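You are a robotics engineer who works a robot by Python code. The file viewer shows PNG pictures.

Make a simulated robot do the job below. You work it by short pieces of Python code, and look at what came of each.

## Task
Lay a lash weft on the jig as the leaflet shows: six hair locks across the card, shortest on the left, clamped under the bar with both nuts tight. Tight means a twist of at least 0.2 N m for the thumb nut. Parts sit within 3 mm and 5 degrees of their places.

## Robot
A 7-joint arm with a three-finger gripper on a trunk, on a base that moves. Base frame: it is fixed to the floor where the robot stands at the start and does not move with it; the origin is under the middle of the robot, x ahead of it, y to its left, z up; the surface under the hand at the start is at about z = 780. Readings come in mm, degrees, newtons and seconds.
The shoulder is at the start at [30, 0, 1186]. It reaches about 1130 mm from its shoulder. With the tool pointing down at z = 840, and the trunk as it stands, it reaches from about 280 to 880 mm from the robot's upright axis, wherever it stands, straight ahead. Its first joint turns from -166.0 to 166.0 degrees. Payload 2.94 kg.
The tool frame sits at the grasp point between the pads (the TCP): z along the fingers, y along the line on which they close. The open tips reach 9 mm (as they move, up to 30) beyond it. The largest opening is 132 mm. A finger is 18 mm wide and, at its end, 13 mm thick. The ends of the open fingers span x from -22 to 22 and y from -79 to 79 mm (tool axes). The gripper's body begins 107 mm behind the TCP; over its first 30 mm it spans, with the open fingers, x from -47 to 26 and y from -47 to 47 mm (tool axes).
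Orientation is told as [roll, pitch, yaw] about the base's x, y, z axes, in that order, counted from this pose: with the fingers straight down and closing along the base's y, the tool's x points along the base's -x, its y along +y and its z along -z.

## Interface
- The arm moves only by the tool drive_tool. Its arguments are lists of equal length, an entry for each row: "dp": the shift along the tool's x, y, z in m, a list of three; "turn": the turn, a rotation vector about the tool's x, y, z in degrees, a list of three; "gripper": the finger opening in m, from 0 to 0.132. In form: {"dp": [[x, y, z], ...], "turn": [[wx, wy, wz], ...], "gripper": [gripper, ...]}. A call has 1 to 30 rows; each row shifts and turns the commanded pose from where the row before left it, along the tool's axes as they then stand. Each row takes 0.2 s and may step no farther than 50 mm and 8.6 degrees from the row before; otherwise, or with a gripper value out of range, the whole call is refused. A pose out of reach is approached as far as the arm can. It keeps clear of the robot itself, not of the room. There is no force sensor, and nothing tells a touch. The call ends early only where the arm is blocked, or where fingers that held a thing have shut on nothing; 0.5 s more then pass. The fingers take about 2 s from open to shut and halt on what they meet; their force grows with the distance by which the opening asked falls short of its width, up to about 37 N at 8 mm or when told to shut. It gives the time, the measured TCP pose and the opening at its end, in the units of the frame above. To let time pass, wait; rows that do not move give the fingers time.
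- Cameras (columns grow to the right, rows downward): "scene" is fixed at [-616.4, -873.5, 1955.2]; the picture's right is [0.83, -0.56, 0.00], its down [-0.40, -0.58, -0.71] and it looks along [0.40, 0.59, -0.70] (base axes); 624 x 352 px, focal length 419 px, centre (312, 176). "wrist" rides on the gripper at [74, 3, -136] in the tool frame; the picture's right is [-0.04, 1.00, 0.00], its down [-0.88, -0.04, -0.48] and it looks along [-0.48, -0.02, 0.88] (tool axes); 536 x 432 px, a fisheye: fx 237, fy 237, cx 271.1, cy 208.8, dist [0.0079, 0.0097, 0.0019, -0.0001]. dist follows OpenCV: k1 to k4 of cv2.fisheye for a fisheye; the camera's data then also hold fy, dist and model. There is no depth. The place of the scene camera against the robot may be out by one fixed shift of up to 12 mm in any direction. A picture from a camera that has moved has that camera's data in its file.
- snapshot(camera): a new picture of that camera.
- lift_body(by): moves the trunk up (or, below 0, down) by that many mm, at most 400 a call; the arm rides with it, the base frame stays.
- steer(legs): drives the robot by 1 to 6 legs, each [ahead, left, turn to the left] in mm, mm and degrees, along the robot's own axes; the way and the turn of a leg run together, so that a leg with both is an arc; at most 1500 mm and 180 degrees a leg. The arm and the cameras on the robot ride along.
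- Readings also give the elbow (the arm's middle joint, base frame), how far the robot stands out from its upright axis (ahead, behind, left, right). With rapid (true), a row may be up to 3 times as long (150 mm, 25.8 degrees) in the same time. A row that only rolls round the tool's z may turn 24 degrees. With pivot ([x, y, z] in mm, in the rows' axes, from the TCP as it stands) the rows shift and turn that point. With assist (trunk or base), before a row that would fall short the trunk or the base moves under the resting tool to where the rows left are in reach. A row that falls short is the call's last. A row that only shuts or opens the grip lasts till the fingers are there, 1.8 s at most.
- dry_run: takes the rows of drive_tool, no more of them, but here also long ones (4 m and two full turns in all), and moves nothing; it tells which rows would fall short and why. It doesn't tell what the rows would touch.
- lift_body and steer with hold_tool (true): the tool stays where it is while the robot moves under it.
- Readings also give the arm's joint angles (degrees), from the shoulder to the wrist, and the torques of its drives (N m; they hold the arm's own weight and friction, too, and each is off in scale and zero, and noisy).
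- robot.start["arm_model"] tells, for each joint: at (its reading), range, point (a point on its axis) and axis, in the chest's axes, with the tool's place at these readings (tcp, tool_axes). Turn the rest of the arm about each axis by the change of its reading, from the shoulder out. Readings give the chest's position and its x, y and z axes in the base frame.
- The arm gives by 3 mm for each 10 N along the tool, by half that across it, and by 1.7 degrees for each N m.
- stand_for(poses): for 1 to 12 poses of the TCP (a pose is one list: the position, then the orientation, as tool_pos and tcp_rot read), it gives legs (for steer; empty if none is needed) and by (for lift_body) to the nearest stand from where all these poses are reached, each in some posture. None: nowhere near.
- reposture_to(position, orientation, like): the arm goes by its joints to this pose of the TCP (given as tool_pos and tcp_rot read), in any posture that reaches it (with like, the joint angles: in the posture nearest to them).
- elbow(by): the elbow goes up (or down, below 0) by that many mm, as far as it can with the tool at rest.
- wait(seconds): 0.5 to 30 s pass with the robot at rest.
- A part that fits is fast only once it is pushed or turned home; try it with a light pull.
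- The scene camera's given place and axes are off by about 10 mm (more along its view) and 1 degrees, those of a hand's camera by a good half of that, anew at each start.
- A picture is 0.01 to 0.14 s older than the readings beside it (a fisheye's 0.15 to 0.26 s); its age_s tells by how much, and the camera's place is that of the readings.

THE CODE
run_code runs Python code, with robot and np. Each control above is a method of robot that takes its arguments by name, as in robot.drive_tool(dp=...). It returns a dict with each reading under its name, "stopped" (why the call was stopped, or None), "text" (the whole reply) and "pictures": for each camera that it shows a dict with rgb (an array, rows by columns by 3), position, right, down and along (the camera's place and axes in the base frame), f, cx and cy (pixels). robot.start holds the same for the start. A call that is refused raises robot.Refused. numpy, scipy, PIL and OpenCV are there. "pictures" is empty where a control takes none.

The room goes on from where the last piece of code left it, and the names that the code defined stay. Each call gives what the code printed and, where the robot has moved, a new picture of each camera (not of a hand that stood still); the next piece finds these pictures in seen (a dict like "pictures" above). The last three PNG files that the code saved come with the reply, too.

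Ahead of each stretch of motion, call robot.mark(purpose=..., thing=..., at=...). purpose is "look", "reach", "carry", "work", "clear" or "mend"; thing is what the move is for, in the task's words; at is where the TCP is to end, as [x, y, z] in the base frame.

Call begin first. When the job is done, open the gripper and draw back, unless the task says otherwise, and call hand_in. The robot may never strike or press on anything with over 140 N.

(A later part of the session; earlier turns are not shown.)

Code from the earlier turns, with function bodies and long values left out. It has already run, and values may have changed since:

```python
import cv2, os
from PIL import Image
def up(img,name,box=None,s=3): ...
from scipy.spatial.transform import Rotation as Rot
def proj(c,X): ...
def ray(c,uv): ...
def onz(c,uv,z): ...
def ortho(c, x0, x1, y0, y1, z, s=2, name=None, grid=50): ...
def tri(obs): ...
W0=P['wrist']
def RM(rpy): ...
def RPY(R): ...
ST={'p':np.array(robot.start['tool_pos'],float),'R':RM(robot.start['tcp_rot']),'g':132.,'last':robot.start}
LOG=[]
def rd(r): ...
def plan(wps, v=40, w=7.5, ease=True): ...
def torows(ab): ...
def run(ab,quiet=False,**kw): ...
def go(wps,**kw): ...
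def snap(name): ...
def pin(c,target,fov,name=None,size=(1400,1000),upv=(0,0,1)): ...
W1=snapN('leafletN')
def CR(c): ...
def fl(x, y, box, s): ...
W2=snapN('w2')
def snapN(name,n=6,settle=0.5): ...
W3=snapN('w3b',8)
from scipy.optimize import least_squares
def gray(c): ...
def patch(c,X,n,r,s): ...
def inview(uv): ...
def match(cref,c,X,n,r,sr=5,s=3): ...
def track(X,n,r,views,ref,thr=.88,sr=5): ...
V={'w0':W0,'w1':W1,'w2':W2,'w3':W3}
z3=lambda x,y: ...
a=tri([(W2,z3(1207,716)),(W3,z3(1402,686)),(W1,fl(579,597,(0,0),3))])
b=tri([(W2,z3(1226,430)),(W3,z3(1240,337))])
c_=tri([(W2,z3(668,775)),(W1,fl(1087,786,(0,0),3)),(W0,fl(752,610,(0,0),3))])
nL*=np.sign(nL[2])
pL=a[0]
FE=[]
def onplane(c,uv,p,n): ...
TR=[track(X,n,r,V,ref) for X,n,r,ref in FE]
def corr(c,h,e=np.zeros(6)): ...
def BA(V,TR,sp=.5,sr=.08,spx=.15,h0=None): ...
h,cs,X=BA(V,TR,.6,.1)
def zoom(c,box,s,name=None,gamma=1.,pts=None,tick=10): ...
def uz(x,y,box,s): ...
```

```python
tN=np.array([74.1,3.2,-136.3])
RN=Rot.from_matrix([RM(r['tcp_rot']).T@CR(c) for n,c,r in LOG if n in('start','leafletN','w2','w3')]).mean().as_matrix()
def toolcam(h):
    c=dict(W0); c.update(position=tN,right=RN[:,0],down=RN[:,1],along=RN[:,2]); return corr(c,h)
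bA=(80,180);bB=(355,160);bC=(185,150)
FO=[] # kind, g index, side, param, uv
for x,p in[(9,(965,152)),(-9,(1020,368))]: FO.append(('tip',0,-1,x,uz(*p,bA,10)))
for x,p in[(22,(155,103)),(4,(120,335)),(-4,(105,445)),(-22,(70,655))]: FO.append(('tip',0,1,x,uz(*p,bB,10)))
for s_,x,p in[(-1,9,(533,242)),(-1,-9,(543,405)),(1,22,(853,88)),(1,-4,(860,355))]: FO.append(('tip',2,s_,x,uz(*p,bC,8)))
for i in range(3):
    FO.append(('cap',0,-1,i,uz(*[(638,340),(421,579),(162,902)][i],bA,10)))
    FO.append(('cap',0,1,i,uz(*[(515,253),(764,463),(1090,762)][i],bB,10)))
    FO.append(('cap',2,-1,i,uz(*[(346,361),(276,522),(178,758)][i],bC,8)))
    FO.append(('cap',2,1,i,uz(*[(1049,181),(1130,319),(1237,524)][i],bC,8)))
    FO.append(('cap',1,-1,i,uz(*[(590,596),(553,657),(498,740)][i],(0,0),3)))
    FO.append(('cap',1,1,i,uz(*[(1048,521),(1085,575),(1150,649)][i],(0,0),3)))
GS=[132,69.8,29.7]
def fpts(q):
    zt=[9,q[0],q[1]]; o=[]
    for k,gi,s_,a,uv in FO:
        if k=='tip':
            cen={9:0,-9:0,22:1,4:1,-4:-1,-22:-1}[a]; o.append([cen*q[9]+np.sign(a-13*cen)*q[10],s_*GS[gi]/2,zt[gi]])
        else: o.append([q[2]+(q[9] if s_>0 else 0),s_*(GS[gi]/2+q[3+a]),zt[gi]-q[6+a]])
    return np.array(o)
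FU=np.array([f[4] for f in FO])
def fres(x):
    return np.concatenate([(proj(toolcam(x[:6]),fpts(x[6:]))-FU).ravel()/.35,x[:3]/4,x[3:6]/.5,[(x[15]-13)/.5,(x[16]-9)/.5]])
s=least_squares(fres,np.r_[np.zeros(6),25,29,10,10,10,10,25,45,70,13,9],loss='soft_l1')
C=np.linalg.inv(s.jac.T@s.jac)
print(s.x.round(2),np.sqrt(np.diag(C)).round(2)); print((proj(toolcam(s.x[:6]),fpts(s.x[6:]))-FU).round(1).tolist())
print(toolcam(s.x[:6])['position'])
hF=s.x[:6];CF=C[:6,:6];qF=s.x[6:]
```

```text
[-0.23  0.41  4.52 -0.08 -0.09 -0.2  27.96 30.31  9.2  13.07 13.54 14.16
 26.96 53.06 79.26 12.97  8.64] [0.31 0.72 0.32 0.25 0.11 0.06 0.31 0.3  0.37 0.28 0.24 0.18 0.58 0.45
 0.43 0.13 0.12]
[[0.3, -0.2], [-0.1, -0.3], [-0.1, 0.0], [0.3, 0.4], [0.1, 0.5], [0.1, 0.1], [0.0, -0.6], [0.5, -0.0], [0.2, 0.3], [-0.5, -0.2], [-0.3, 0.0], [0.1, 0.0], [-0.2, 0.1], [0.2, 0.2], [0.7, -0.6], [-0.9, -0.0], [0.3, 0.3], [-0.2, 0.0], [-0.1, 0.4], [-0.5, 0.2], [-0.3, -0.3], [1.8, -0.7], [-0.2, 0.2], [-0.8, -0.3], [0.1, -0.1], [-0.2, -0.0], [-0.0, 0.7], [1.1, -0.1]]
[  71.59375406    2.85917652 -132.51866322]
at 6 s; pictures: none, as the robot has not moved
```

```python
def fuse(c,r=None):
    # average of camera-given pose and the pose from the tool reading
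    r=r or c['rd']; R=RM(r['tcp_rot']); p2=np.array(r['tool_pos'])+R@tN
    Rm=Rot.from_matrix([CR(c),R@RN]).mean().as_matrix()
    d=dict(c); d.update(position=(c['position']+p2)/2,right=Rm[:,0],down=Rm[:,1],along=Rm[:,2]); return d
rdl={n:r for n,c,r in LOG}
VF={'w0':fuse(W0,rdl['start']),'w1':fuse(W1,rdl['leafletN']),'w2':fuse(W2,rdl['w2']),'w3':fuse(W3,rdl['w3'])}
LF=np.linalg.cholesky(np.linalg.inv(CF*2)).T
def BA(V,TR,sp=.5,sr=.08,spx=.12,verbose=True):
    TR=[t for t in TR if t is not None]; keys=list(V); nv=len(keys); npt=len(TR)
    idx={k:np.array([i for i,t in enumerate(TR) if k in t[1]],int) for k in keys}
    uvs={k:np.array([t[1][k] for t in TR if k in t[1]]).reshape(-1,2) for k in keys}
    X0=np.array([t[0] for t in TR])
    def solvepts(cs):
        A=np.zeros((npt,3,3));b=np.zeros((npt,3))
        for k in keys:
            if not len(idx[k]): continue
            d=ray(cs[k],uvs[k]); w=1/np.sum((X0[idx[k]]-cs[k]['position'])**2,1)
            M=(np.eye(3)-d[:,:,None]*d[:,None,:])*w[:,None,None]; A[idx[k]]+=M; b[idx[k]]+=M@cs[k]['position']
        return np.linalg.solve(A,b[...,None])[...,0]
    def f(x,full=False):
        cs={k:corr(V[k],x[:6],x[6+6*i:12+6*i]) for i,k in enumerate(keys)}
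        X=solvepts(cs)
        r=np.concatenate([(proj(cs[k],X[idx[k]])-uvs[k]).ravel() for k in keys])
        if full: return cs,X,r
        r=r/spx; r=np.sign(r)*np.sqrt(2.25*np.log1p(r*r/2.25))
        return np.concatenate([r,LF@(x[:6]-hF),x[6:]/np.tile([sp]*3+[sr]*3,nv)])
    x0=np.zeros(6+6*nv); x0[:6]=hF
    s=least_squares(f,x0,x_scale=np.tile([1,1,1,.1,.1,.1],nv+1),max_nfev=30)
    cs,X,r=f(s.x,True); C=np.linalg.inv(s.jac.T@s.jac)
    print('cost',round(s.cost,1),'med res',np.median(np.abs(r)).round(3),'h',s.x[:6].round(2),'+-',np.sqrt(np.diag(C))[:6].round(2))
    if verbose:
        for i,k in enumerate(keys): print(' ',k,len(idx[k]),s.x[6+6*i:12+6*i].round(2))
    return s.x[:6],cs,X
h,CS,X=BA(VF,TR)
print(X[-12:].round(1))
TC=toolcam(h); print(TC['position'])
def toolpose(c):
    R=CR(c)@CR(TC).T; return c['position']-R@TC['position'],R
for k in CS: p,R=toolpose(CS[k]); print(k,p.round(1),RPY(R).round(2))
Image.fromarray(np.vstack([np.hstack([zoom(W3,(75,110,115,140),16,None,.7,tick=5),zoom(W3,(85,212,125,242),16,None,.7,tick=5)]),np.hstack([zoom(W2,(98,38,138,68),16,None,.7,tick=5),zoom(W0,(400,56,440,86),16,None,.7,tick=5)])])).save('a.png')
Image.fromarray(np.vstack([np.hstack([zoom(W0,(455,80,495,110),16,None,.7,tick=5),zoom(W1,(328,75,368,105),16,None,1.5,tick=5)]),np.hstack([zoom(W2,(282,80,322,110),16,None,1.5,tick=5),zoom(W3,(252,138,292,168),16,None,1.5,tick=5)])])).save('b.png')
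```

```text
cost 192.0 med res 0.023 h [-0.35  0.59  4.36 -0.03 -0.04 -0.3 ] +- [0.22 0.26 0.42 0.07 0.08 0.07]
  w0 112 [ 0.02 -0.26 -0.02  0.12 -0.06 -0.03]
  w1 182 [-0.72  1.05 -0.04 -0.13  0.09  0.07]
  w2 152 [-0.16 -0.36 -0.23  0.07 -0.    0.04]
  w3 124 [ 0.86 -0.44  0.29 -0.06  0.01  0.  ]
[[543.8 324.4 785.6]
 [561.7 186.8 784.9]
 [461.3 142.7 793.7]
 [596.8 111.9 793.3]
 [415.   17.4 794.2]
 [494.7 331.3 785.5]
 [514.9 168.  785.7]
 [582.3 343.3 786. ]
 [608.7 452.5 793.7]
 [622.7 405.  792.3]
 [590.2 -57.9 790.6]
 [554.1 -91.  790.6]]
[  71.52109629    2.73711001 -132.74587884]
w0 [ 489.7  -94.3 1087.4] [ 0.1   0.08 -0.03]
w1 [ 585.9  140.5 1051.7] [ -0.31 -14.82  -5.96]
w2 [586.3 201.1 992.9] [  0.26  -7.21 -44.97]
w3 [587.3 263.  929.5] [  0.35  -0.24 -82.83]
at 6 s; pictures: a.png, b.png
```

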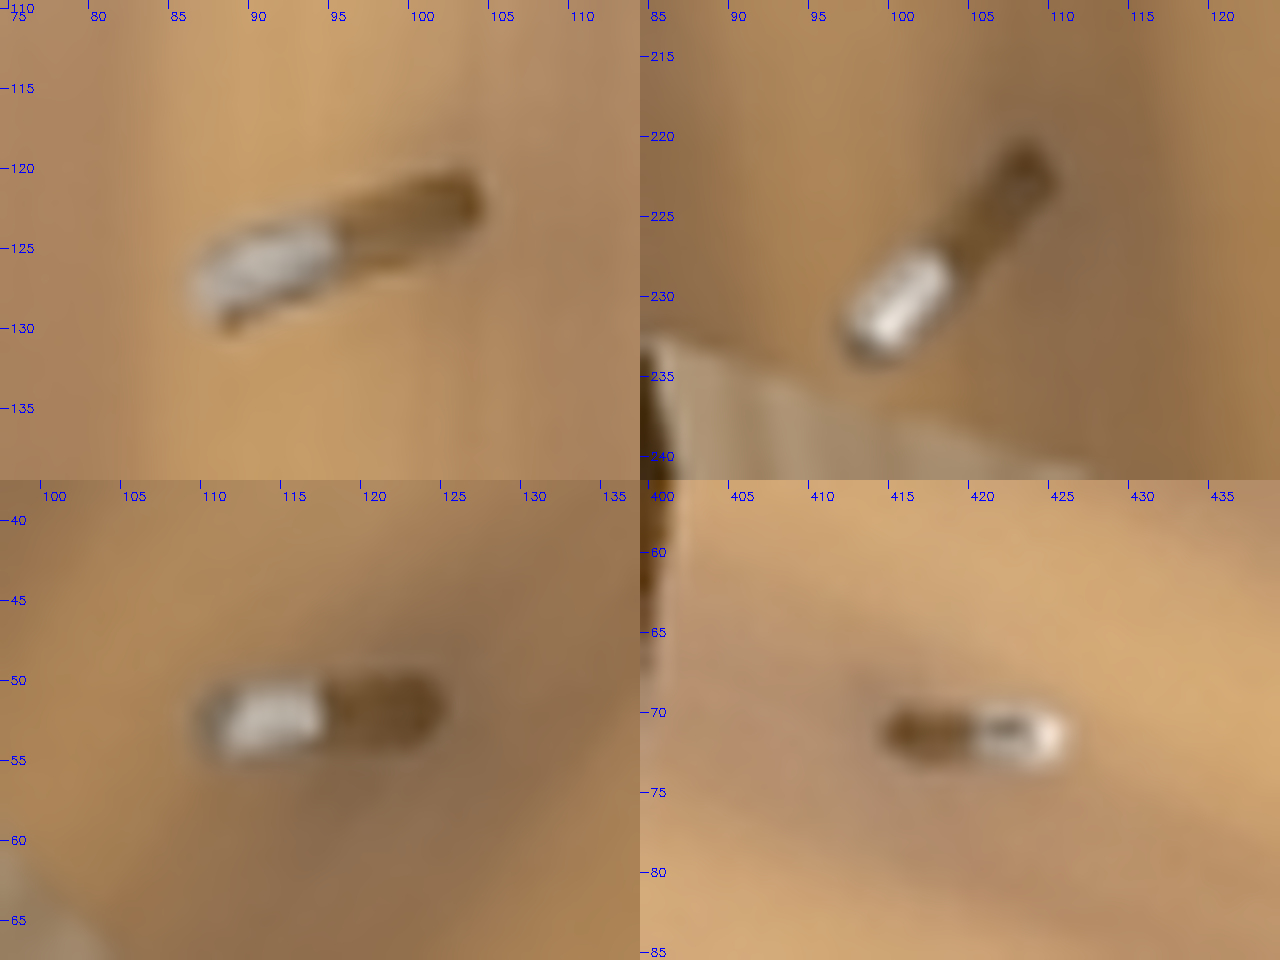

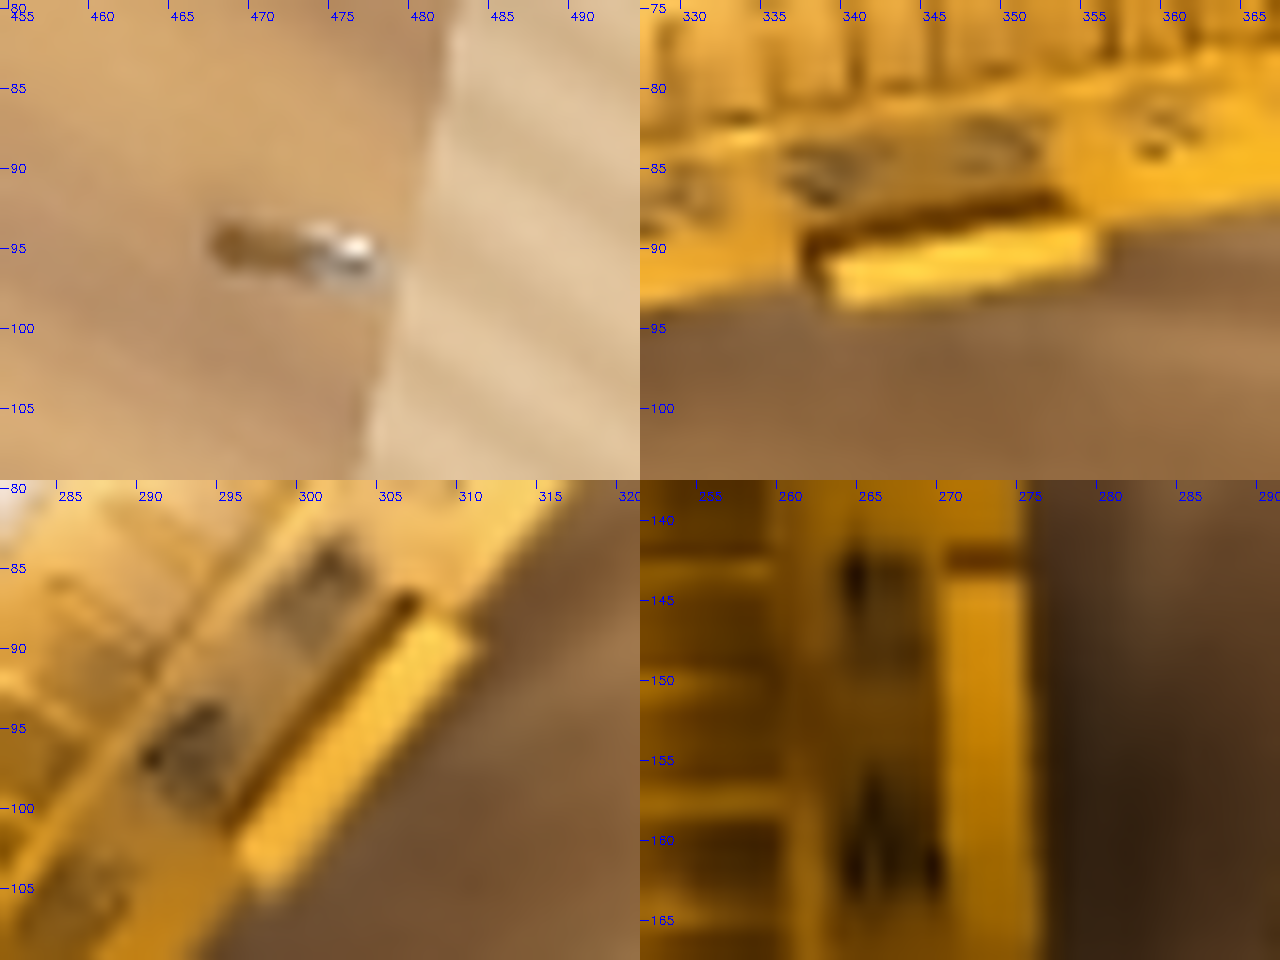

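```python
def T(**k):
    X,r=tri([(CS[a],b) for a,b in k.items()]); print(X.round(1),np.array(r).tolist()); return X
T(w3=(102.4,122.3),w0=(469,94.7));T(w3=(88.5,127.5),w0=(477,95.3))
T(w3=(108.7,222.2),w2=(123,51.8),w0=(416.2,71.3));T(w3=(99,232.7),w2=(111.5,52.6),w0=(424.8,71.4))
print('tab')
T(w1=(356,88.3),w2=(308.5,87.8),w3=(270.4,143.6));T(w1=(356.3,91.5),w2=(311.7,89.8),w3=(275.3,143.6));T(w1=(339.3,93.8),w2=(298.8,105.7),w3=(276.3,166.3));T(w1=(338.8,90.6),w2=(296,103.3),w3=(270.8,166.3))
def orthoF(c,o,yaw,u0,u1,v0,v1,s=6,name=None,grid=10,gamma=1.,alpha=.2):
    # frame at o, u forward (up in picture), v left
    a=np.radians(yaw); eu=np.array([np.cos(a),np.sin(a),0]); ev=np.array([-np.sin(a),np.cos(a),0])
    us=u1-(np.arange(int((u1-u0)*s))+.5)/s; vs=v1-(np.arange(int((v1-v0)*s))+.5)/s
    U,Vv=np.meshgrid(us,vs,indexing='ij')
    uv=proj(c,np.array(o,float)+U[...,None]*eu+Vv[...,None]*ev).astype(np.float32)
    src=255*(np.asarray(c.get('rgbf',c['rgb']),np.float32)/255)**gamma
    im=np.clip(cv2.remap(src,uv[...,0],uv[...,1],cv2.INTER_CUBIC),0,255).astype(np.uint8)
    if grid:
        ov=im.copy(); gu=np.arange(np.ceil(u0/grid)*grid,u1,grid); gv=np.arange(np.ceil(v0/grid)*grid,v1,grid)
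        for x in gu: r=int((u1-x)*s); cv2.line(ov,(0,r),(im.shape[1],r),(0,160,255),1)
        for y in gv: q=int((v1-y)*s); cv2.line(ov,(q,0),(q,im.shape[0]),(0,160,255),1)
        im=cv2.addWeighted(im,1-alpha,ov,alpha,0)
        for x in gu: cv2.putText(im,'%d'%x,(2,int((u1-x)*s)-2),0,.42,(0,0,255),1)
        for y in gv: cv2.putText(im,'%d'%y,(int((v1-y)*s)+2,12),0,.42,(0,0,255),1)
    if name: Image.fromarray(im).save(name)
    return im
cardO=np.array([552.75,255.6,785.4]); cardYaw=np.degrees(np.arctan2(17.9,137.6)); print(cardYaw)
Image.fromarray(np.vstack([orthoF(CS[k],cardO,cardYaw,-8,45,-90,90,8,gamma=1.6) for k in('w1','w2','w3')])).save('a.png')
```

```text
[389.3 302.4 825.5] [[-0.2, -0.1], [-0.1, 0.1]]
[388.  301.4 849.9] [[-0.1, -0.0], [-0.0, 0.0]]
[367.5 165.  824.6] [[-0.1, -0.0], [-0.1, -0.2], [-0.2, 0.2]]
[368.2 165.3 851.5] [[-0.3, 0.0], [-0.0, -0.2], [-0.2, 0.2]]
tab
[586.1 274.  798.6] [[-0.1, -0.0], [0.1, -0.6], [0.4, 0.5]]
[591.3 274.7 798.5] [[0.0, -0.1], [0.0, -0.2], [0.2, 0.2]]
[595.  247.1 796.4] [[-0.0, 0.1], [-0.1, -0.3], [0.1, 0.1]]
[589.3 246.7 797. ] [[0.2, 0.0], [-0.5, -0.4], [0.7, 0.2]]
7.411825757405099
at 6 s; pictures: a.png
```

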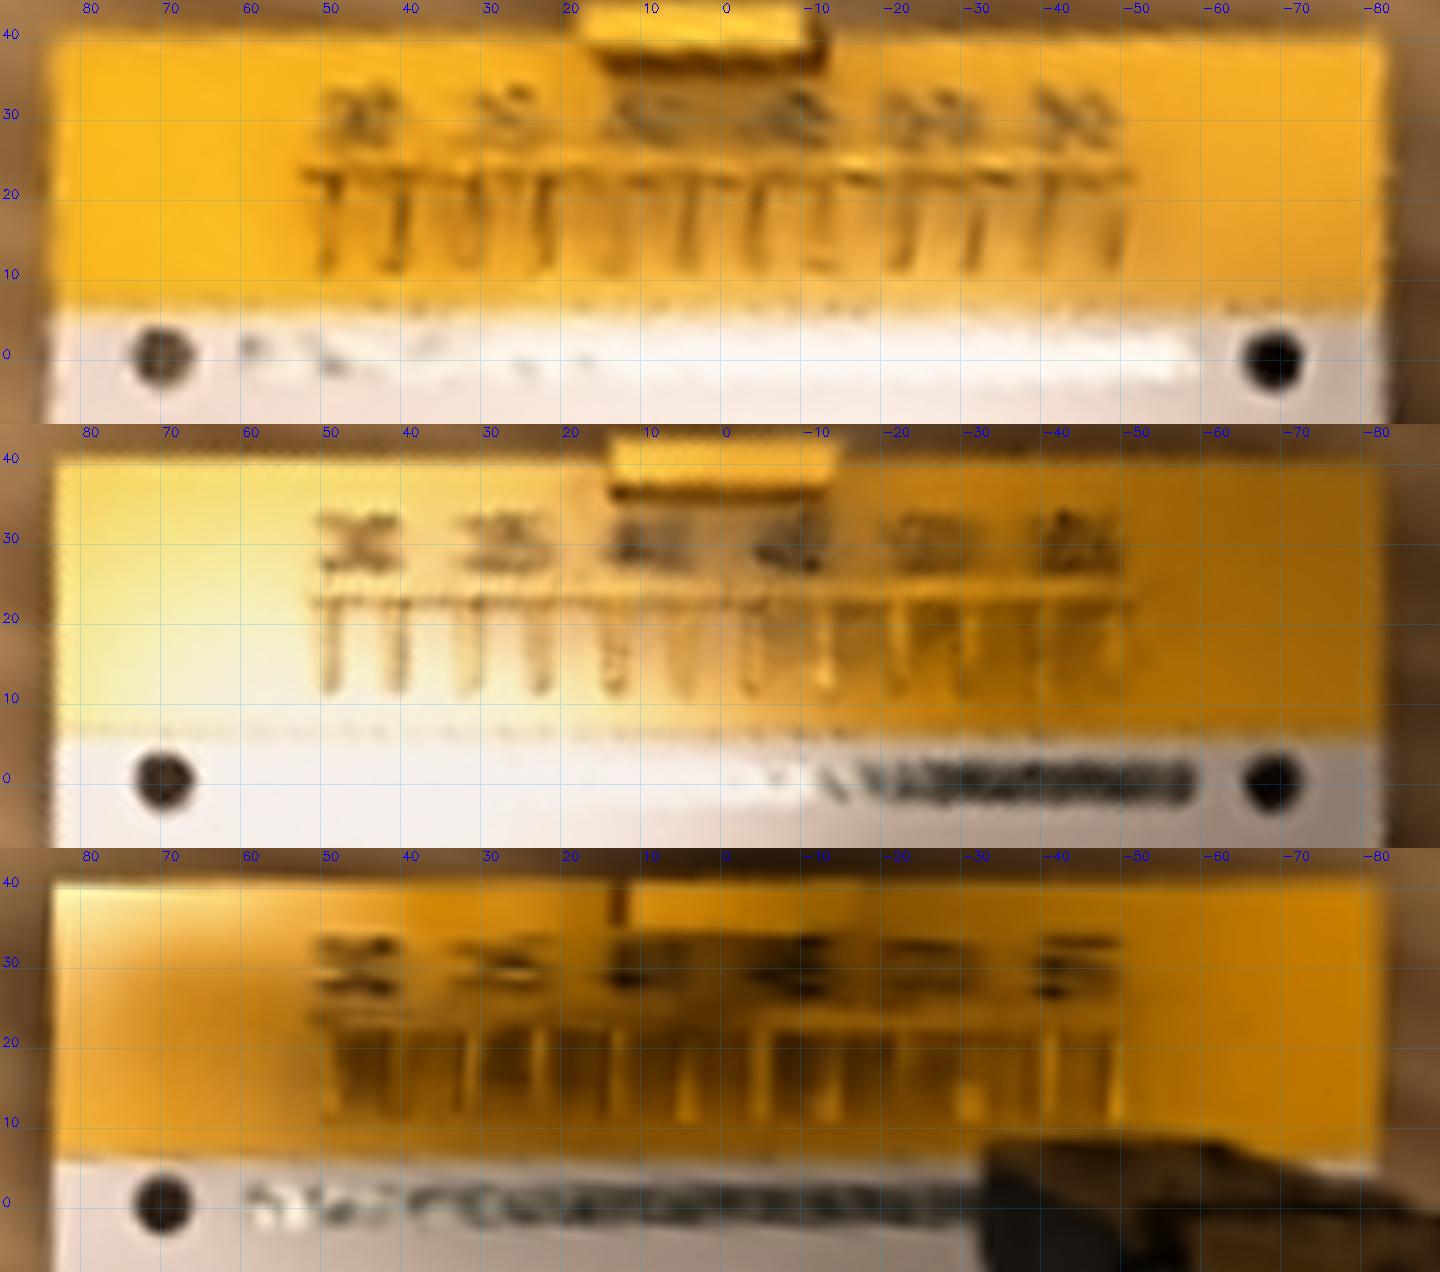

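```python
def sync(c):
    p,R=toolpose(c); print('sync: est-cmd',(p-ST['p']).round(2),np.degrees(Rot.from_matrix(R@ST['R'].T).as_rotvec()).round(2),' est',p.round(2),RPY(R).round(2)); ST['p'],ST['R']=p,R
FEAT=[]  # landmarks: dict(X,n,r,obs)
k=0
for fe,t in zip(FE,TR):
    if t is not None: FEAT.append(dict(X=X[k],n=fe[1],r=fe[2],obs=dict(t[1]),live=True)); k+=1
def addview(name,c,thr=.88,sr=4):
    VF[name]=fuse(c); cc=corr(VF[name],h); n=0
    for f in FEAT:
        if not f['live']: continue
        d=lambda q:(q['position']-f['X'])/np.linalg.norm(q['position']-f['X'])
        ref=max([k for k in f['obs'] if k!=name],key=lambda k:d(CS[k])@d(cc))
        Xr=onplane(CS[ref],f['obs'][ref],f['X'],np.array(f['n'],float))
        m=match(CS[ref],cc,Xr,f['n'],f['r'],sr)
        if m and m[1]>thr: f['obs'][name]=m[0]; n+=1
    return locate(name)
def locate(name):
    fs=[f for f in FEAT if name in f['obs']]
    Xs=np.array([f['X'] for f in fs]).reshape(-1,3); U=np.array([f['obs'][name] for f in fs]).reshape(-1,2)
    def res(e):
        r=(proj(corr(VF[name],h,e),Xs)-U).ravel()/.25; r=np.sign(r)*np.sqrt(2.25*np.log1p(r*r/2.25))
        return np.r_[r,e[:3]/.5,e[3:]/.08]
    s=least_squares(res,np.zeros(6)); CS[name]=corr(VF[name],h,s.x)
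    print(name,len(fs),'pts e',s.x.round(2),'med',np.median(np.abs(proj(CS[name],Xs)-U)).round(2) if len(fs) else None)
    return CS[name]
def fullBA(verbose=True):
    global h,TC
    h,cs,X=BA(VF,[(f['X'],f['obs']) for f in FEAT],verbose=verbose); CS.update(cs); TC=toolcam(h)
    for f,x in zip(FEAT,X): f['X']=x
sync(CS['w3'])
go([((590.3,260.6,842),(0,0,-82.6),20)],v=30)
c=addview('w4',snapN('w4'))
fullBA(); print(np.array([f['X'] for f in FEAT[-12:]]).round(1))
sync(CS['w4'])
zoom(c,(0,0,536,350),3,'a.png',tick=50)
```

```text
sync: est-cmd [-0.67 -1.04  4.51] [-0.2  -0.38  0.17]  est [587.33 262.96 929.51] [  0.35  -0.24 -82.83]
t 7.8 cmd [590.3 260.6 842. ] [  0.    0.  -82.6] | meas [590.0, 261.6, 838.0] [-0.1, 0.2, -82.8] open 19.4 
  q [-24.9, 33.6, 31.8, 80.2, 0.3, 34.0, 107.5] tau [-0.57, -30.89, -24.85, -9.73, 0.01, 0.21, -0.02]
w4 noise 2.16 pos spread [0. 0. 0.]
w4 49 pts e [-1.07 -0.83  1.52 -0.07 -0.06 -0.13] med 0.05
cost 203.3 med res 0.024 h [-0.38  0.55  4.34 -0.04 -0.03 -0.27] +- [0.22 0.24 0.41 0.07 0.08 0.07]
  w0 112 [-0.04 -0.7  -0.06  0.1  -0.05 -0.03]
  w1 182 [-0.56  1.14 -0.24 -0.14  0.09  0.08]
  w2 152 [ 0.11 -0.04 -0.55  0.07  0.01  0.06]
  w3 124 [ 1.27  0.05 -0.15 -0.04  0.02  0.03]
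  w4 49 [-0.77 -0.46  0.99 -0.02 -0.04 -0.08]
[[544.2 325.  784.4]
 [562.1 187.  783.7]
 [461.4 142.8 792.5]
 [597.2 111.8 792. ]
 [415.   17.2 793. ]
 [494.9 331.9 784.4]
 [515.2 168.1 784.5]
 [582.8 343.9 784.8]
 [609.2 453.3 792.6]
 [623.3 405.8 791.1]
 [590.6 -58.4 789.4]
 [554.5 -91.6 789.3]]
sync: est-cmd [-0.95 -0.52 -3.28] [ 0.11  0.06 -0.31]  est [589.35 260.08 838.72] [-4.000e-02  1.200e-01 -8.291e+01]
at 8 s; pictures: scene, wrist, a.png
```

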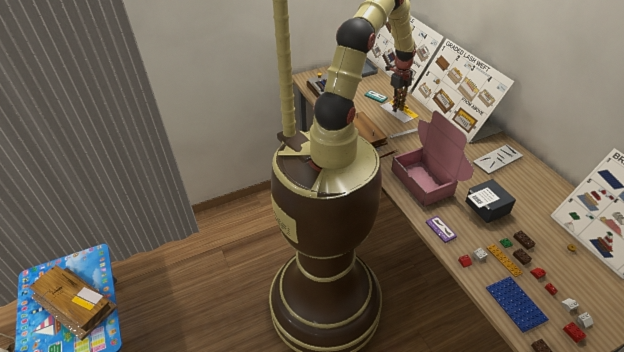

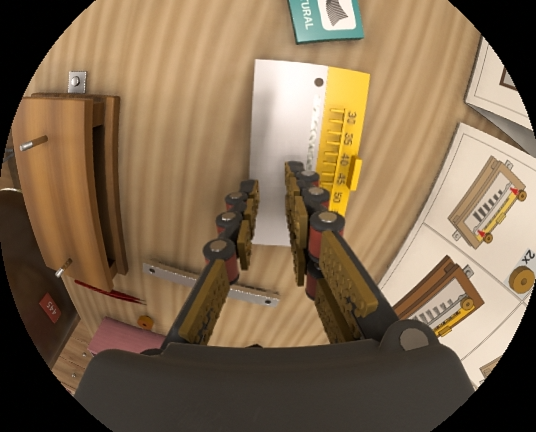

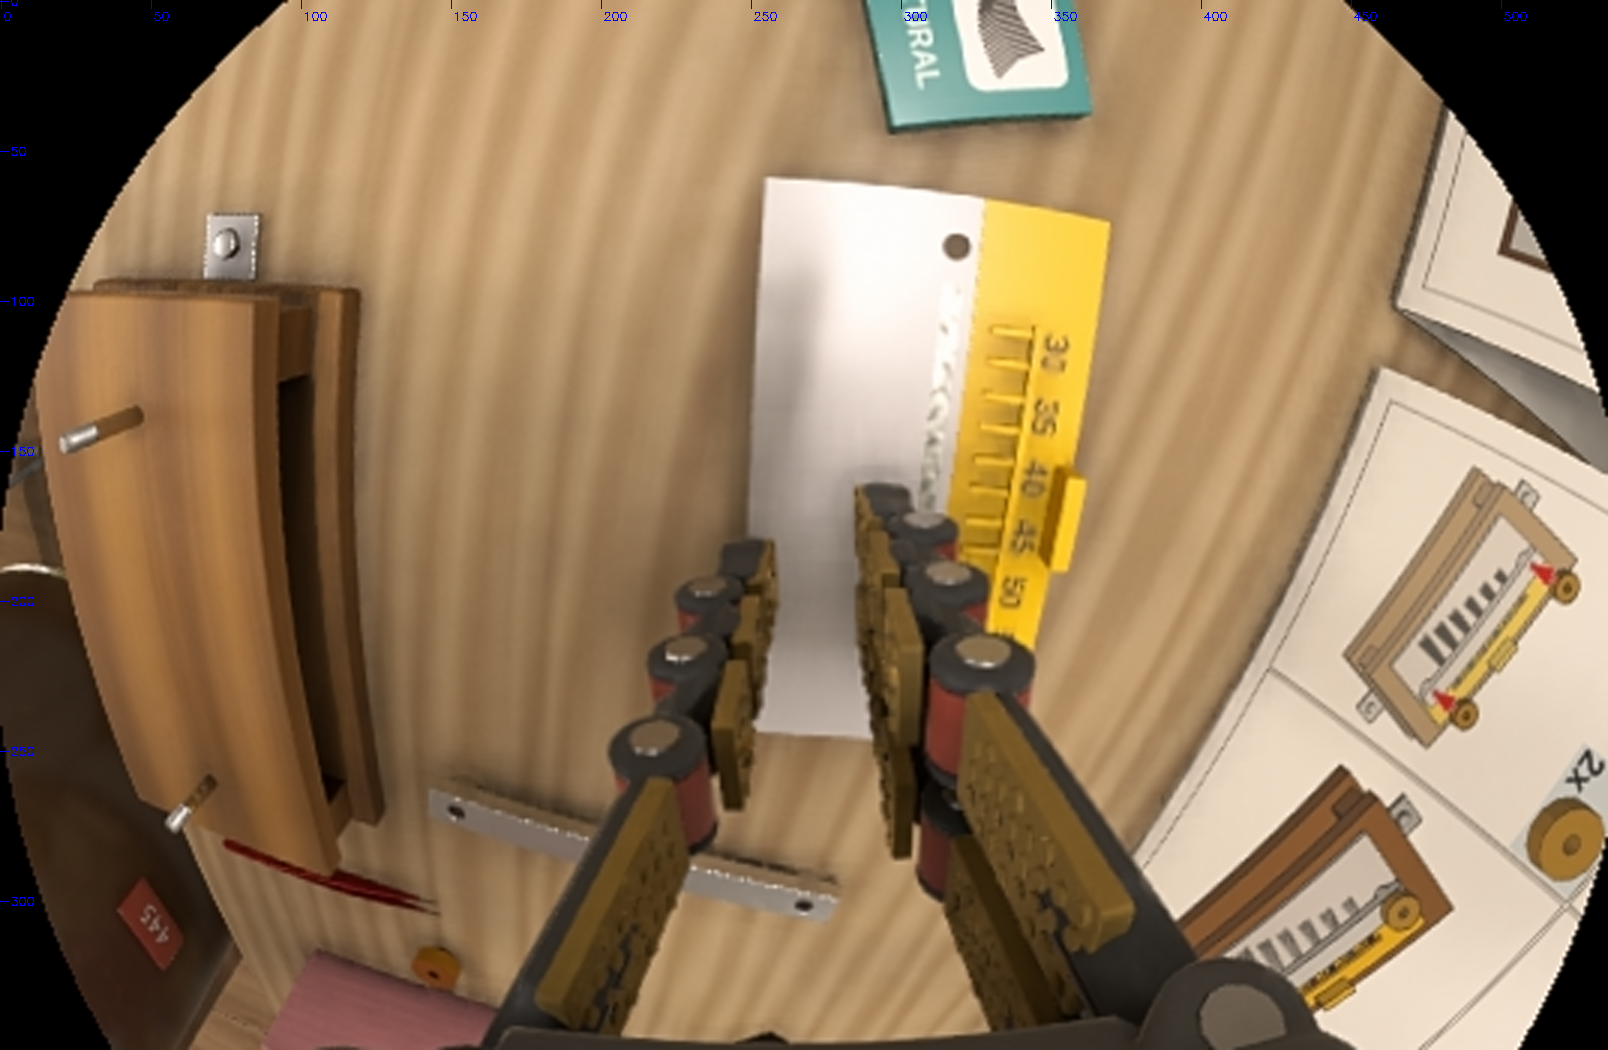

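```python
for f in FEAT:
    if 480<f['X'][0]<610 and 160<f['X'][1]<350 and f['X'][2]<790: f['live']=False; print(f['obs'].keys()); f['obs'].pop('w4',None)
c2=snapN('w4b'); print(np.abs(c2['rgbf']-CS['w4']['rgbf']).mean())
c=CS['w4']
orthoF(c,(0,0,784.2),0,550,680,165,365,7,'a.png',gamma=1.3)
up(robot.snapshot(camera='scene')['pictures']['scene']['rgb'],'b.png',(330,40,480,170),8)
zoom(c,(335,145,375,200),18,'c.png',1.5,tick=5);
```

```text
dict_keys(['w2', 'w0', 'w1', 'w3'])
dict_keys(['w2', 'w0', 'w1'])
dict_keys(['w2', 'w0', 'w1', 'w3'])
dict_keys(['w2', 'w0', 'w1'])
dict_keys(['w2', 'w0', 'w1', 'w3'])
w4b noise 4.08 pos spread [0. 0. 0.]
0.47959589590627116
at 8 s; pictures: a.png, b.png, c.png
```

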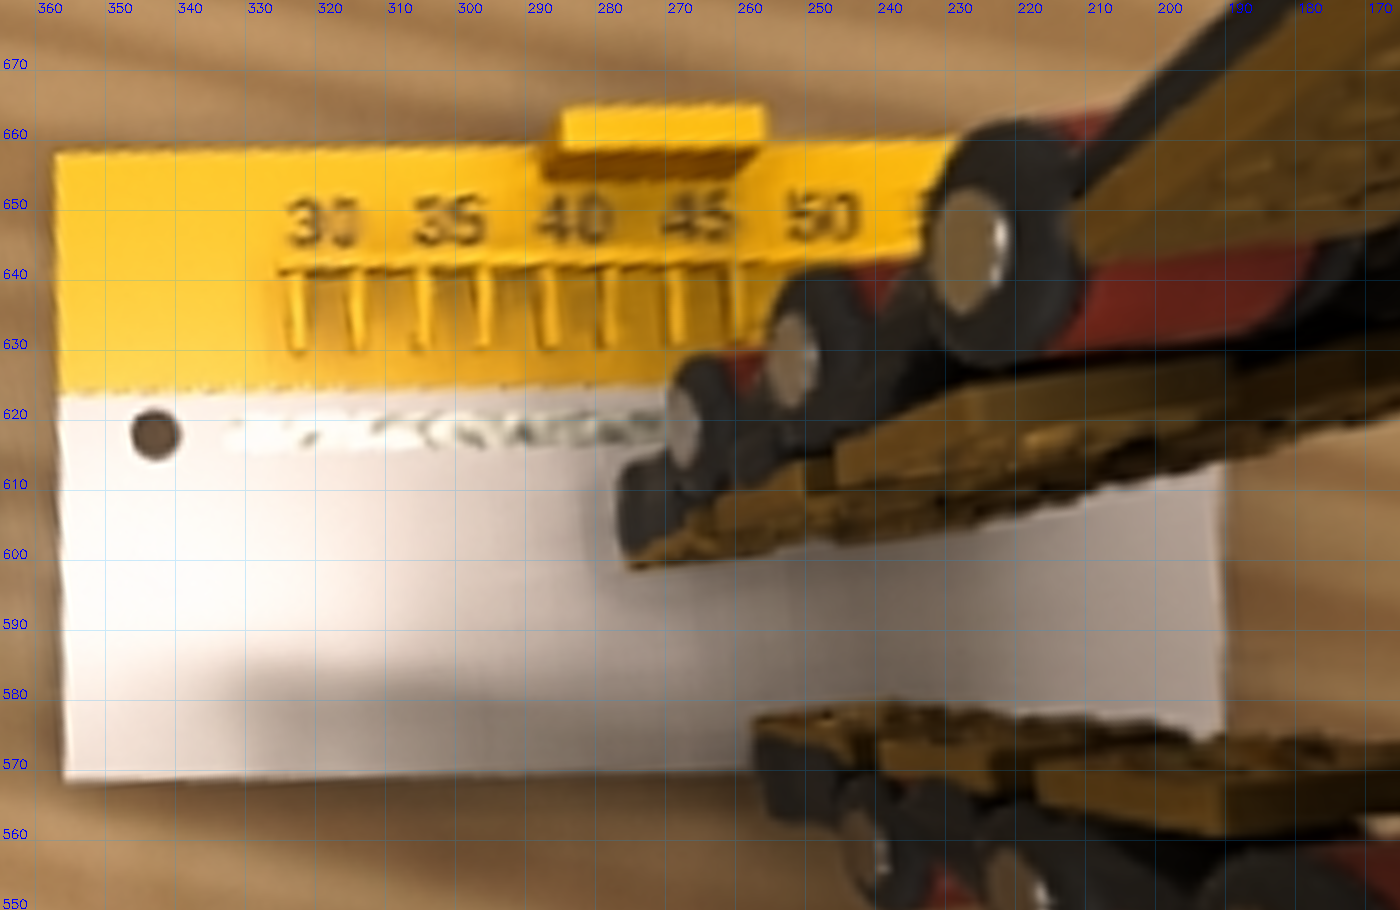

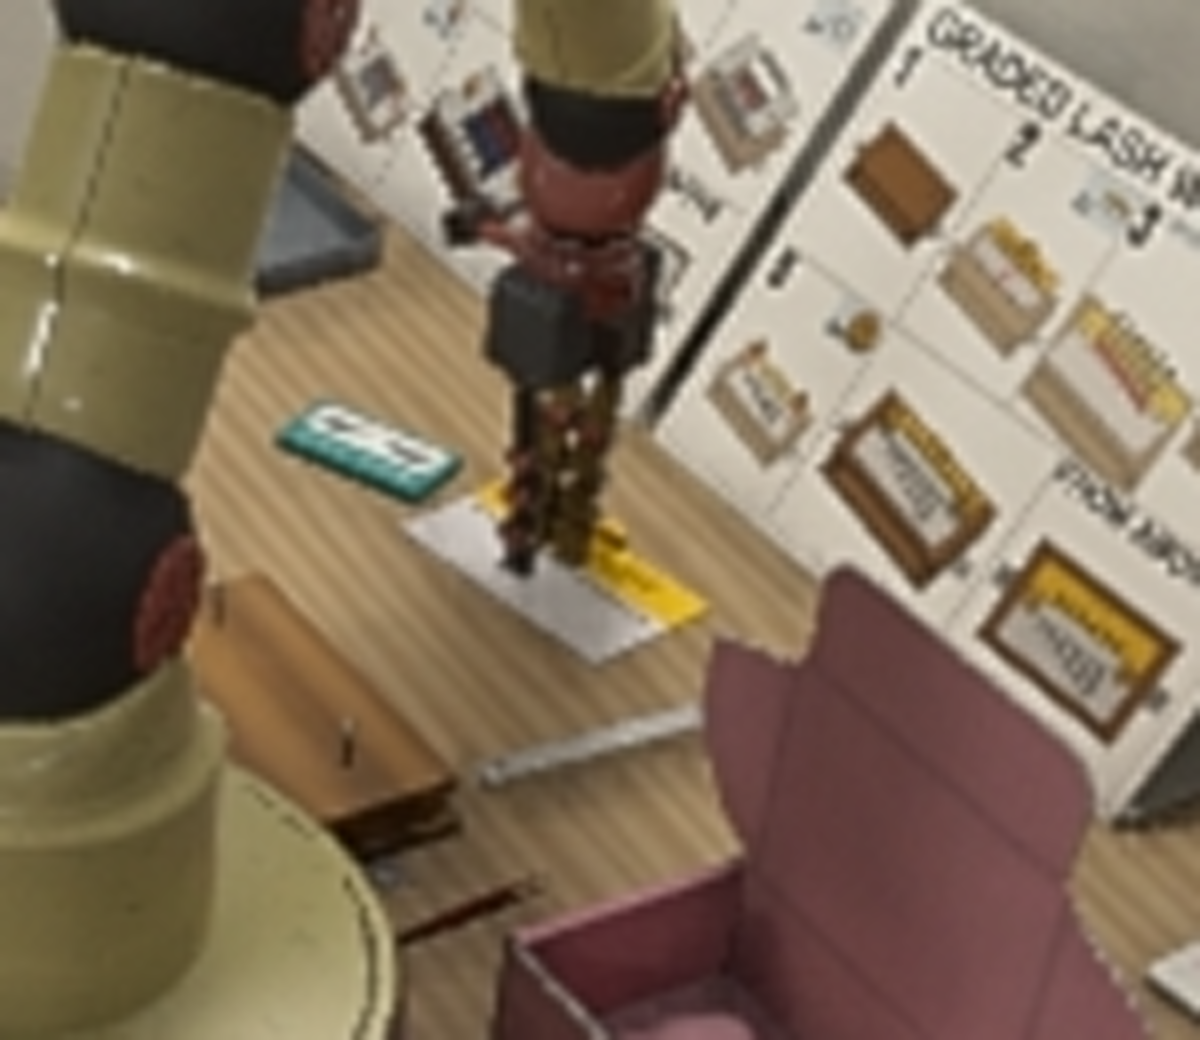

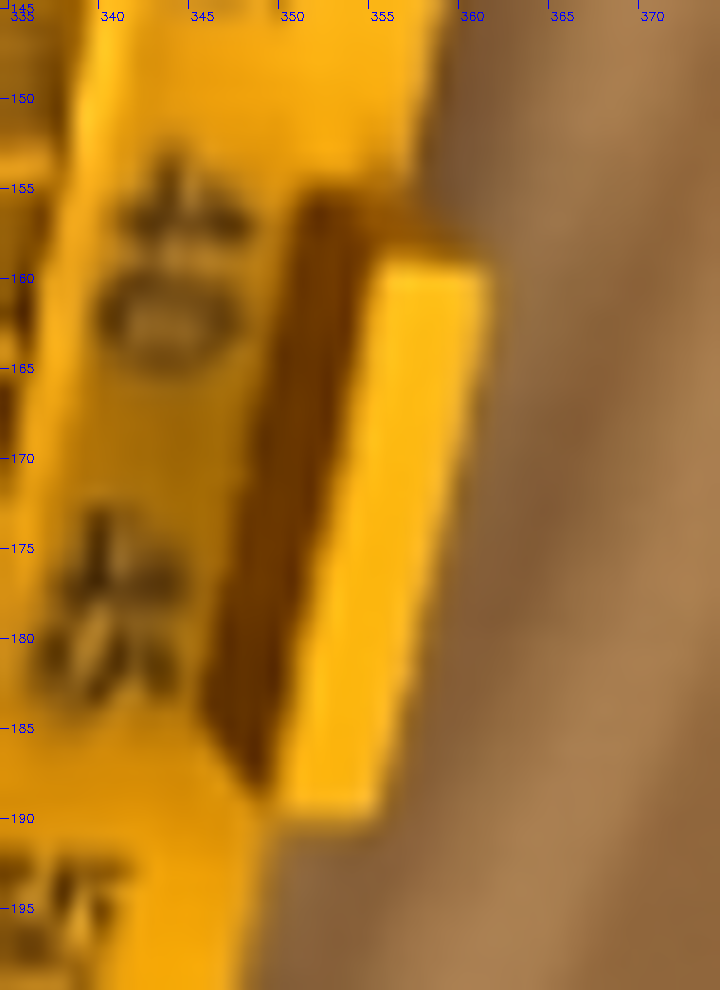

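```python
RAW={'p':np.array([588,264,925.]),'R':RM((0,0,-83))}
Re=RM([0.35,-0.24,-82.83]); RAW['p']=RAW['p']+RAW['R']@Re.T@(np.array([590.3,260.6,842])-[587.33,262.96,929.51]); RAW['R']=RAW['R']@Re.T@RM((0,0,-82.6))
print('raw',RAW['p'].round(1),RPY(RAW['R']).round(2))
np.set_printoptions(suppress=True,linewidth=160)
def run(ab,quiet=False,**kw):
    for i in range(0,len(ab),30):
        ch=ab[i:i+30]; rows=torows(ch)
        r=robot.drive_tool(**rows,**kw)
        for d,t in zip(rows['dp'],rows['turn']):
            RAW['p']=RAW['p']+RAW['R']@np.array(d)*1000; RAW['R']=RAW['R']@Rot.from_rotvec(np.radians(t)).as_matrix()
        ST['p'],ST['R'],ST['g']=ch[-1][0].copy(),ch[-1][1].copy(),ch[-1][2]; ST['last']=r
        if r['stopped']:
            print('STOPPED',r['text']); ST['p']=np.array(r['tool_pos'],float); ST['R']=RM(r['tcp_rot']); RAW['p']=ST['p'].copy(); RAW['R']=ST['R'].copy(); raise RuntimeError('stopped')
    if not quiet: print('t',r['time'],'cmd',ST['p'].round(1),RPY(ST['R']).round(1),'raw',RAW['p'].round(1),RPY(RAW['R']).round(1),'| meas',r['tool_pos'],r['tcp_rot'],'open',r['opening'],'\n  q',r['joint angles'],'tau',r['joint torques'],'chest',r['chest position'])
    return r
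robot.mark(purpose='reach',thing='card',at=[657,274,819])
go([((640,270.7,838),(0,0,-87.5),20),((657.2,274.2,832),(0,0,-89),20)],v=27)
c=addview('w5',snapN('w5')); fullBA(); c=CS['w5']; sync(c)
zoom(c,(160,50,380,270),6,'a.png')
orthoF(c,(0,0,784.2),0,550,680,165,365,7,'b.png',gamma=1.3);
```

```text
raw [590.4 261.9 837.5] [ -0.35   0.24 -82.77]
t 9.6 cmd [657.2 274.2 832. ] [  0.   0. -89.] raw [658.2 276.2 830.4] [ -0.3   0.1 -88.9] | meas [658.5, 275.0, 832.8] [-0.2, 0.3, -88.9] open 19.4 
  q [-23.4, 42.7, 26.9, 69.2, 0.6, 40.9, 111.9] tau [-0.38, -34.44, -25.99, -10.55, 0.06, 0.21, -0.03] chest [6.9, 4.0, 1185.8]
w5 noise 5.68 pos spread [0. 0. 0.]
w5 56 pts e [-0.56 -0.01  0.09  0.04  0.07  0.09] med 0.05
cost 214.2 med res 0.024 h [-0.34  0.53  4.37 -0.04 -0.05 -0.27] +- [0.21 0.22 0.41 0.06 0.07 0.07]
  w0 112 [-0.11 -0.78  0.03  0.1  -0.06 -0.05]
  w1 182 [-0.48  1.15 -0.24 -0.15  0.09  0.06]
  w2 152 [ 0.25  0.01 -0.6   0.07 -0.01  0.03]
  w3 124 [ 1.43  0.13 -0.23 -0.05 -0.01  0.  ]
  w4 49 [-0.71 -0.49  0.98 -0.03 -0.05 -0.07]
  w5 56 [-0.37 -0.02  0.06  0.05  0.05  0.07]
sync: est-cmd [0.87 0.7  1.03] [0.34 0.24 0.15]  est [658.07 274.9  833.03] [ -0.24   0.34 -88.85]
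at 10 s; pictures: scene, wrist, a.png, b.png
```

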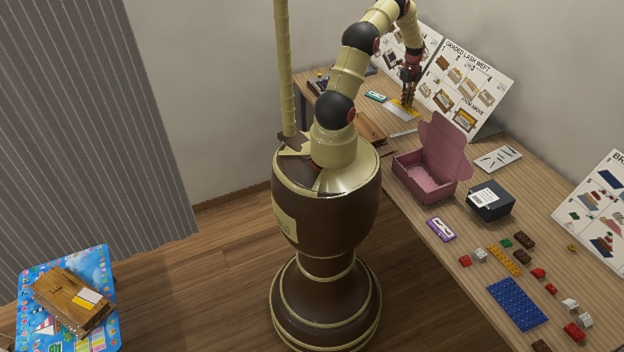

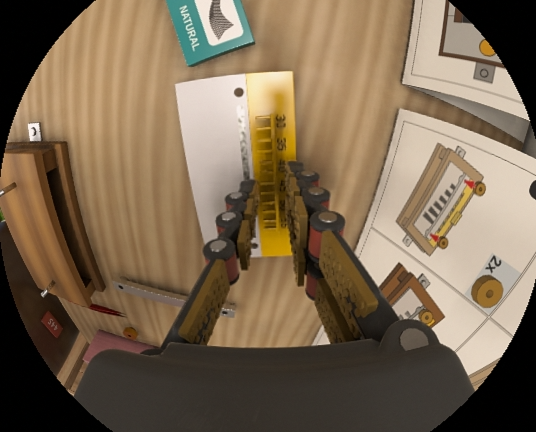

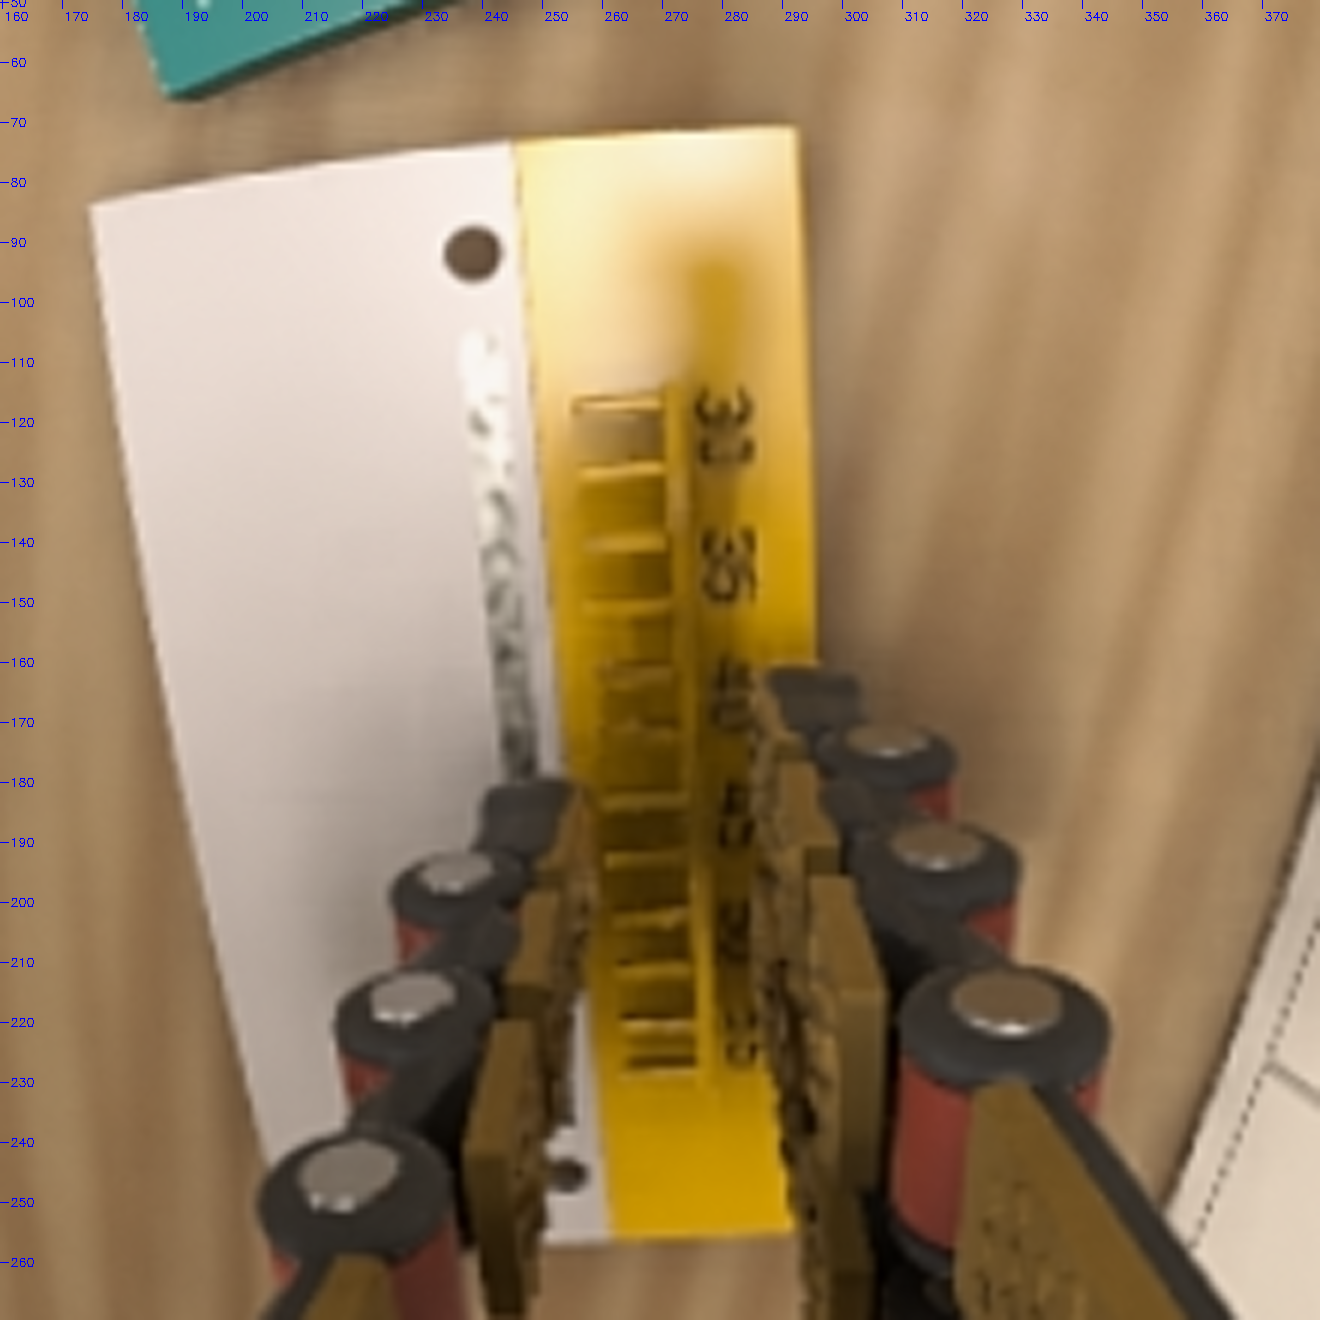

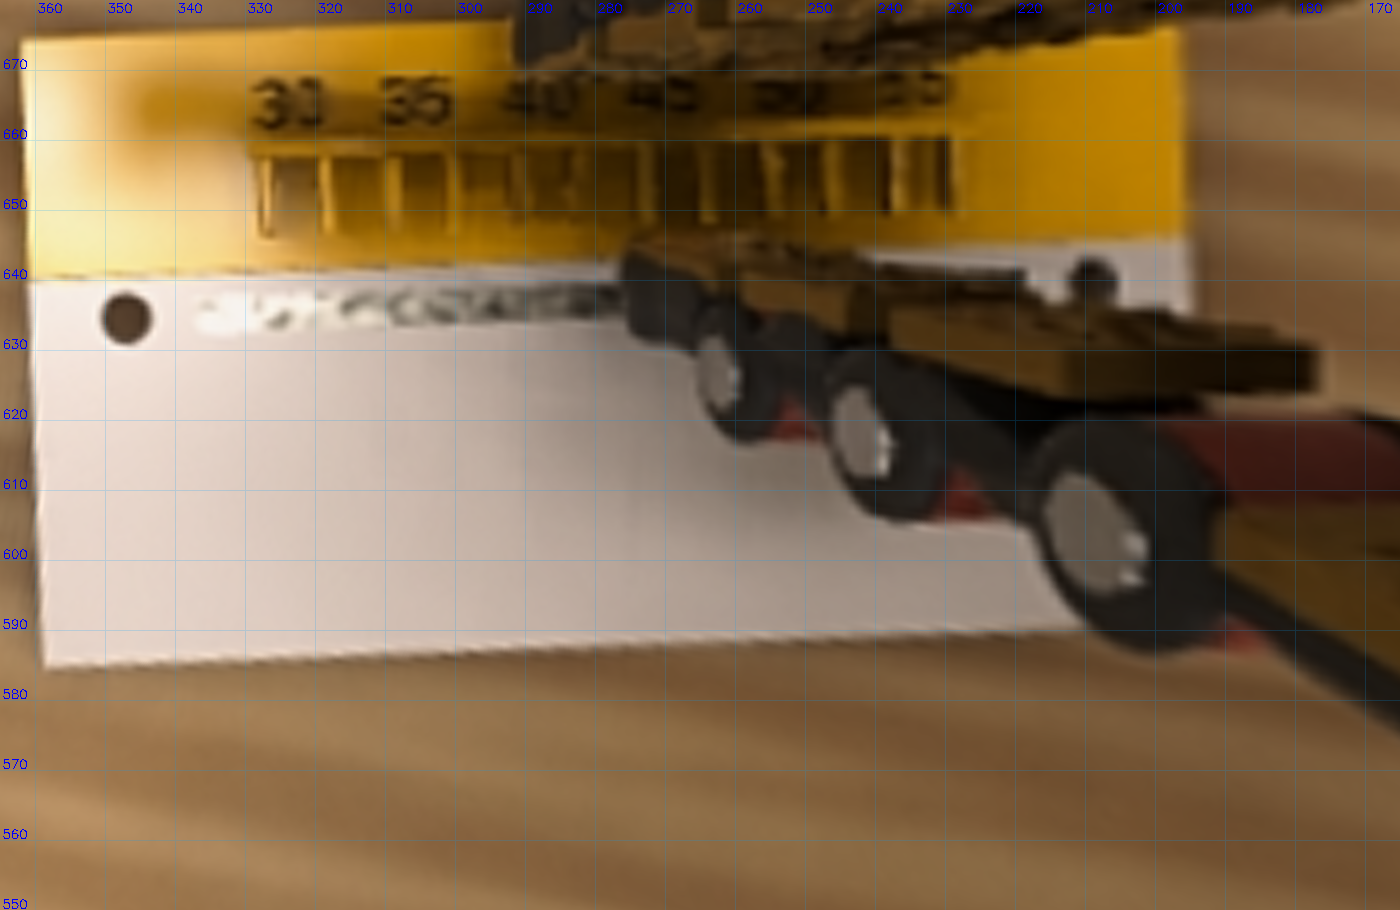

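```python
robot.mark(purpose='mend',thing='card',at=[675,279,819])
go([((658.5,275,838),None,20,5),((674.9,279.3,838),(0,0,-87.8),20,6),((674.9,279.3,830),None,20,4)])
c=addview('w6',snapN('w6')); sync(c)
zoom(c,(160,50,380,270),5,'a.png')
orthoF(c,(0,0,784.2),0,570,700,175,375,7,'b.png',gamma=1.3);
```

```text
t 11.1 cmd [674.9 279.3 830. ] [  0.    0.  -87.8] raw [675.  280.6 827.3] [ -0.1  -0.3 -87.8] | meas [675.5, 278.7, 829.6] [-0.1, -0.1, -87.9] open 19.4 
  q [-23.4, 45.3, 25.5, 66.1, -0.2, 42.7, 111.4] tau [-0.29, -36.24, -26.32, -11.17, -0.04, 0.1, -0.02] chest [7.2, 4.1, 1185.8]
w6 noise 4.03 pos spread [0. 0. 0.]
w6 50 pts e [-0.49 -0.68  2.29 -0.08 -0.01  0.08] med 0.06
sync: est-cmd [-0.06 -0.67  2.1 ] [-0.14  0.02 -0.02]  est [674.84 278.63 832.1 ] [ -0.02  -0.14 -87.82]
at 11 s; pictures: scene, wrist, a.png, b.png
```

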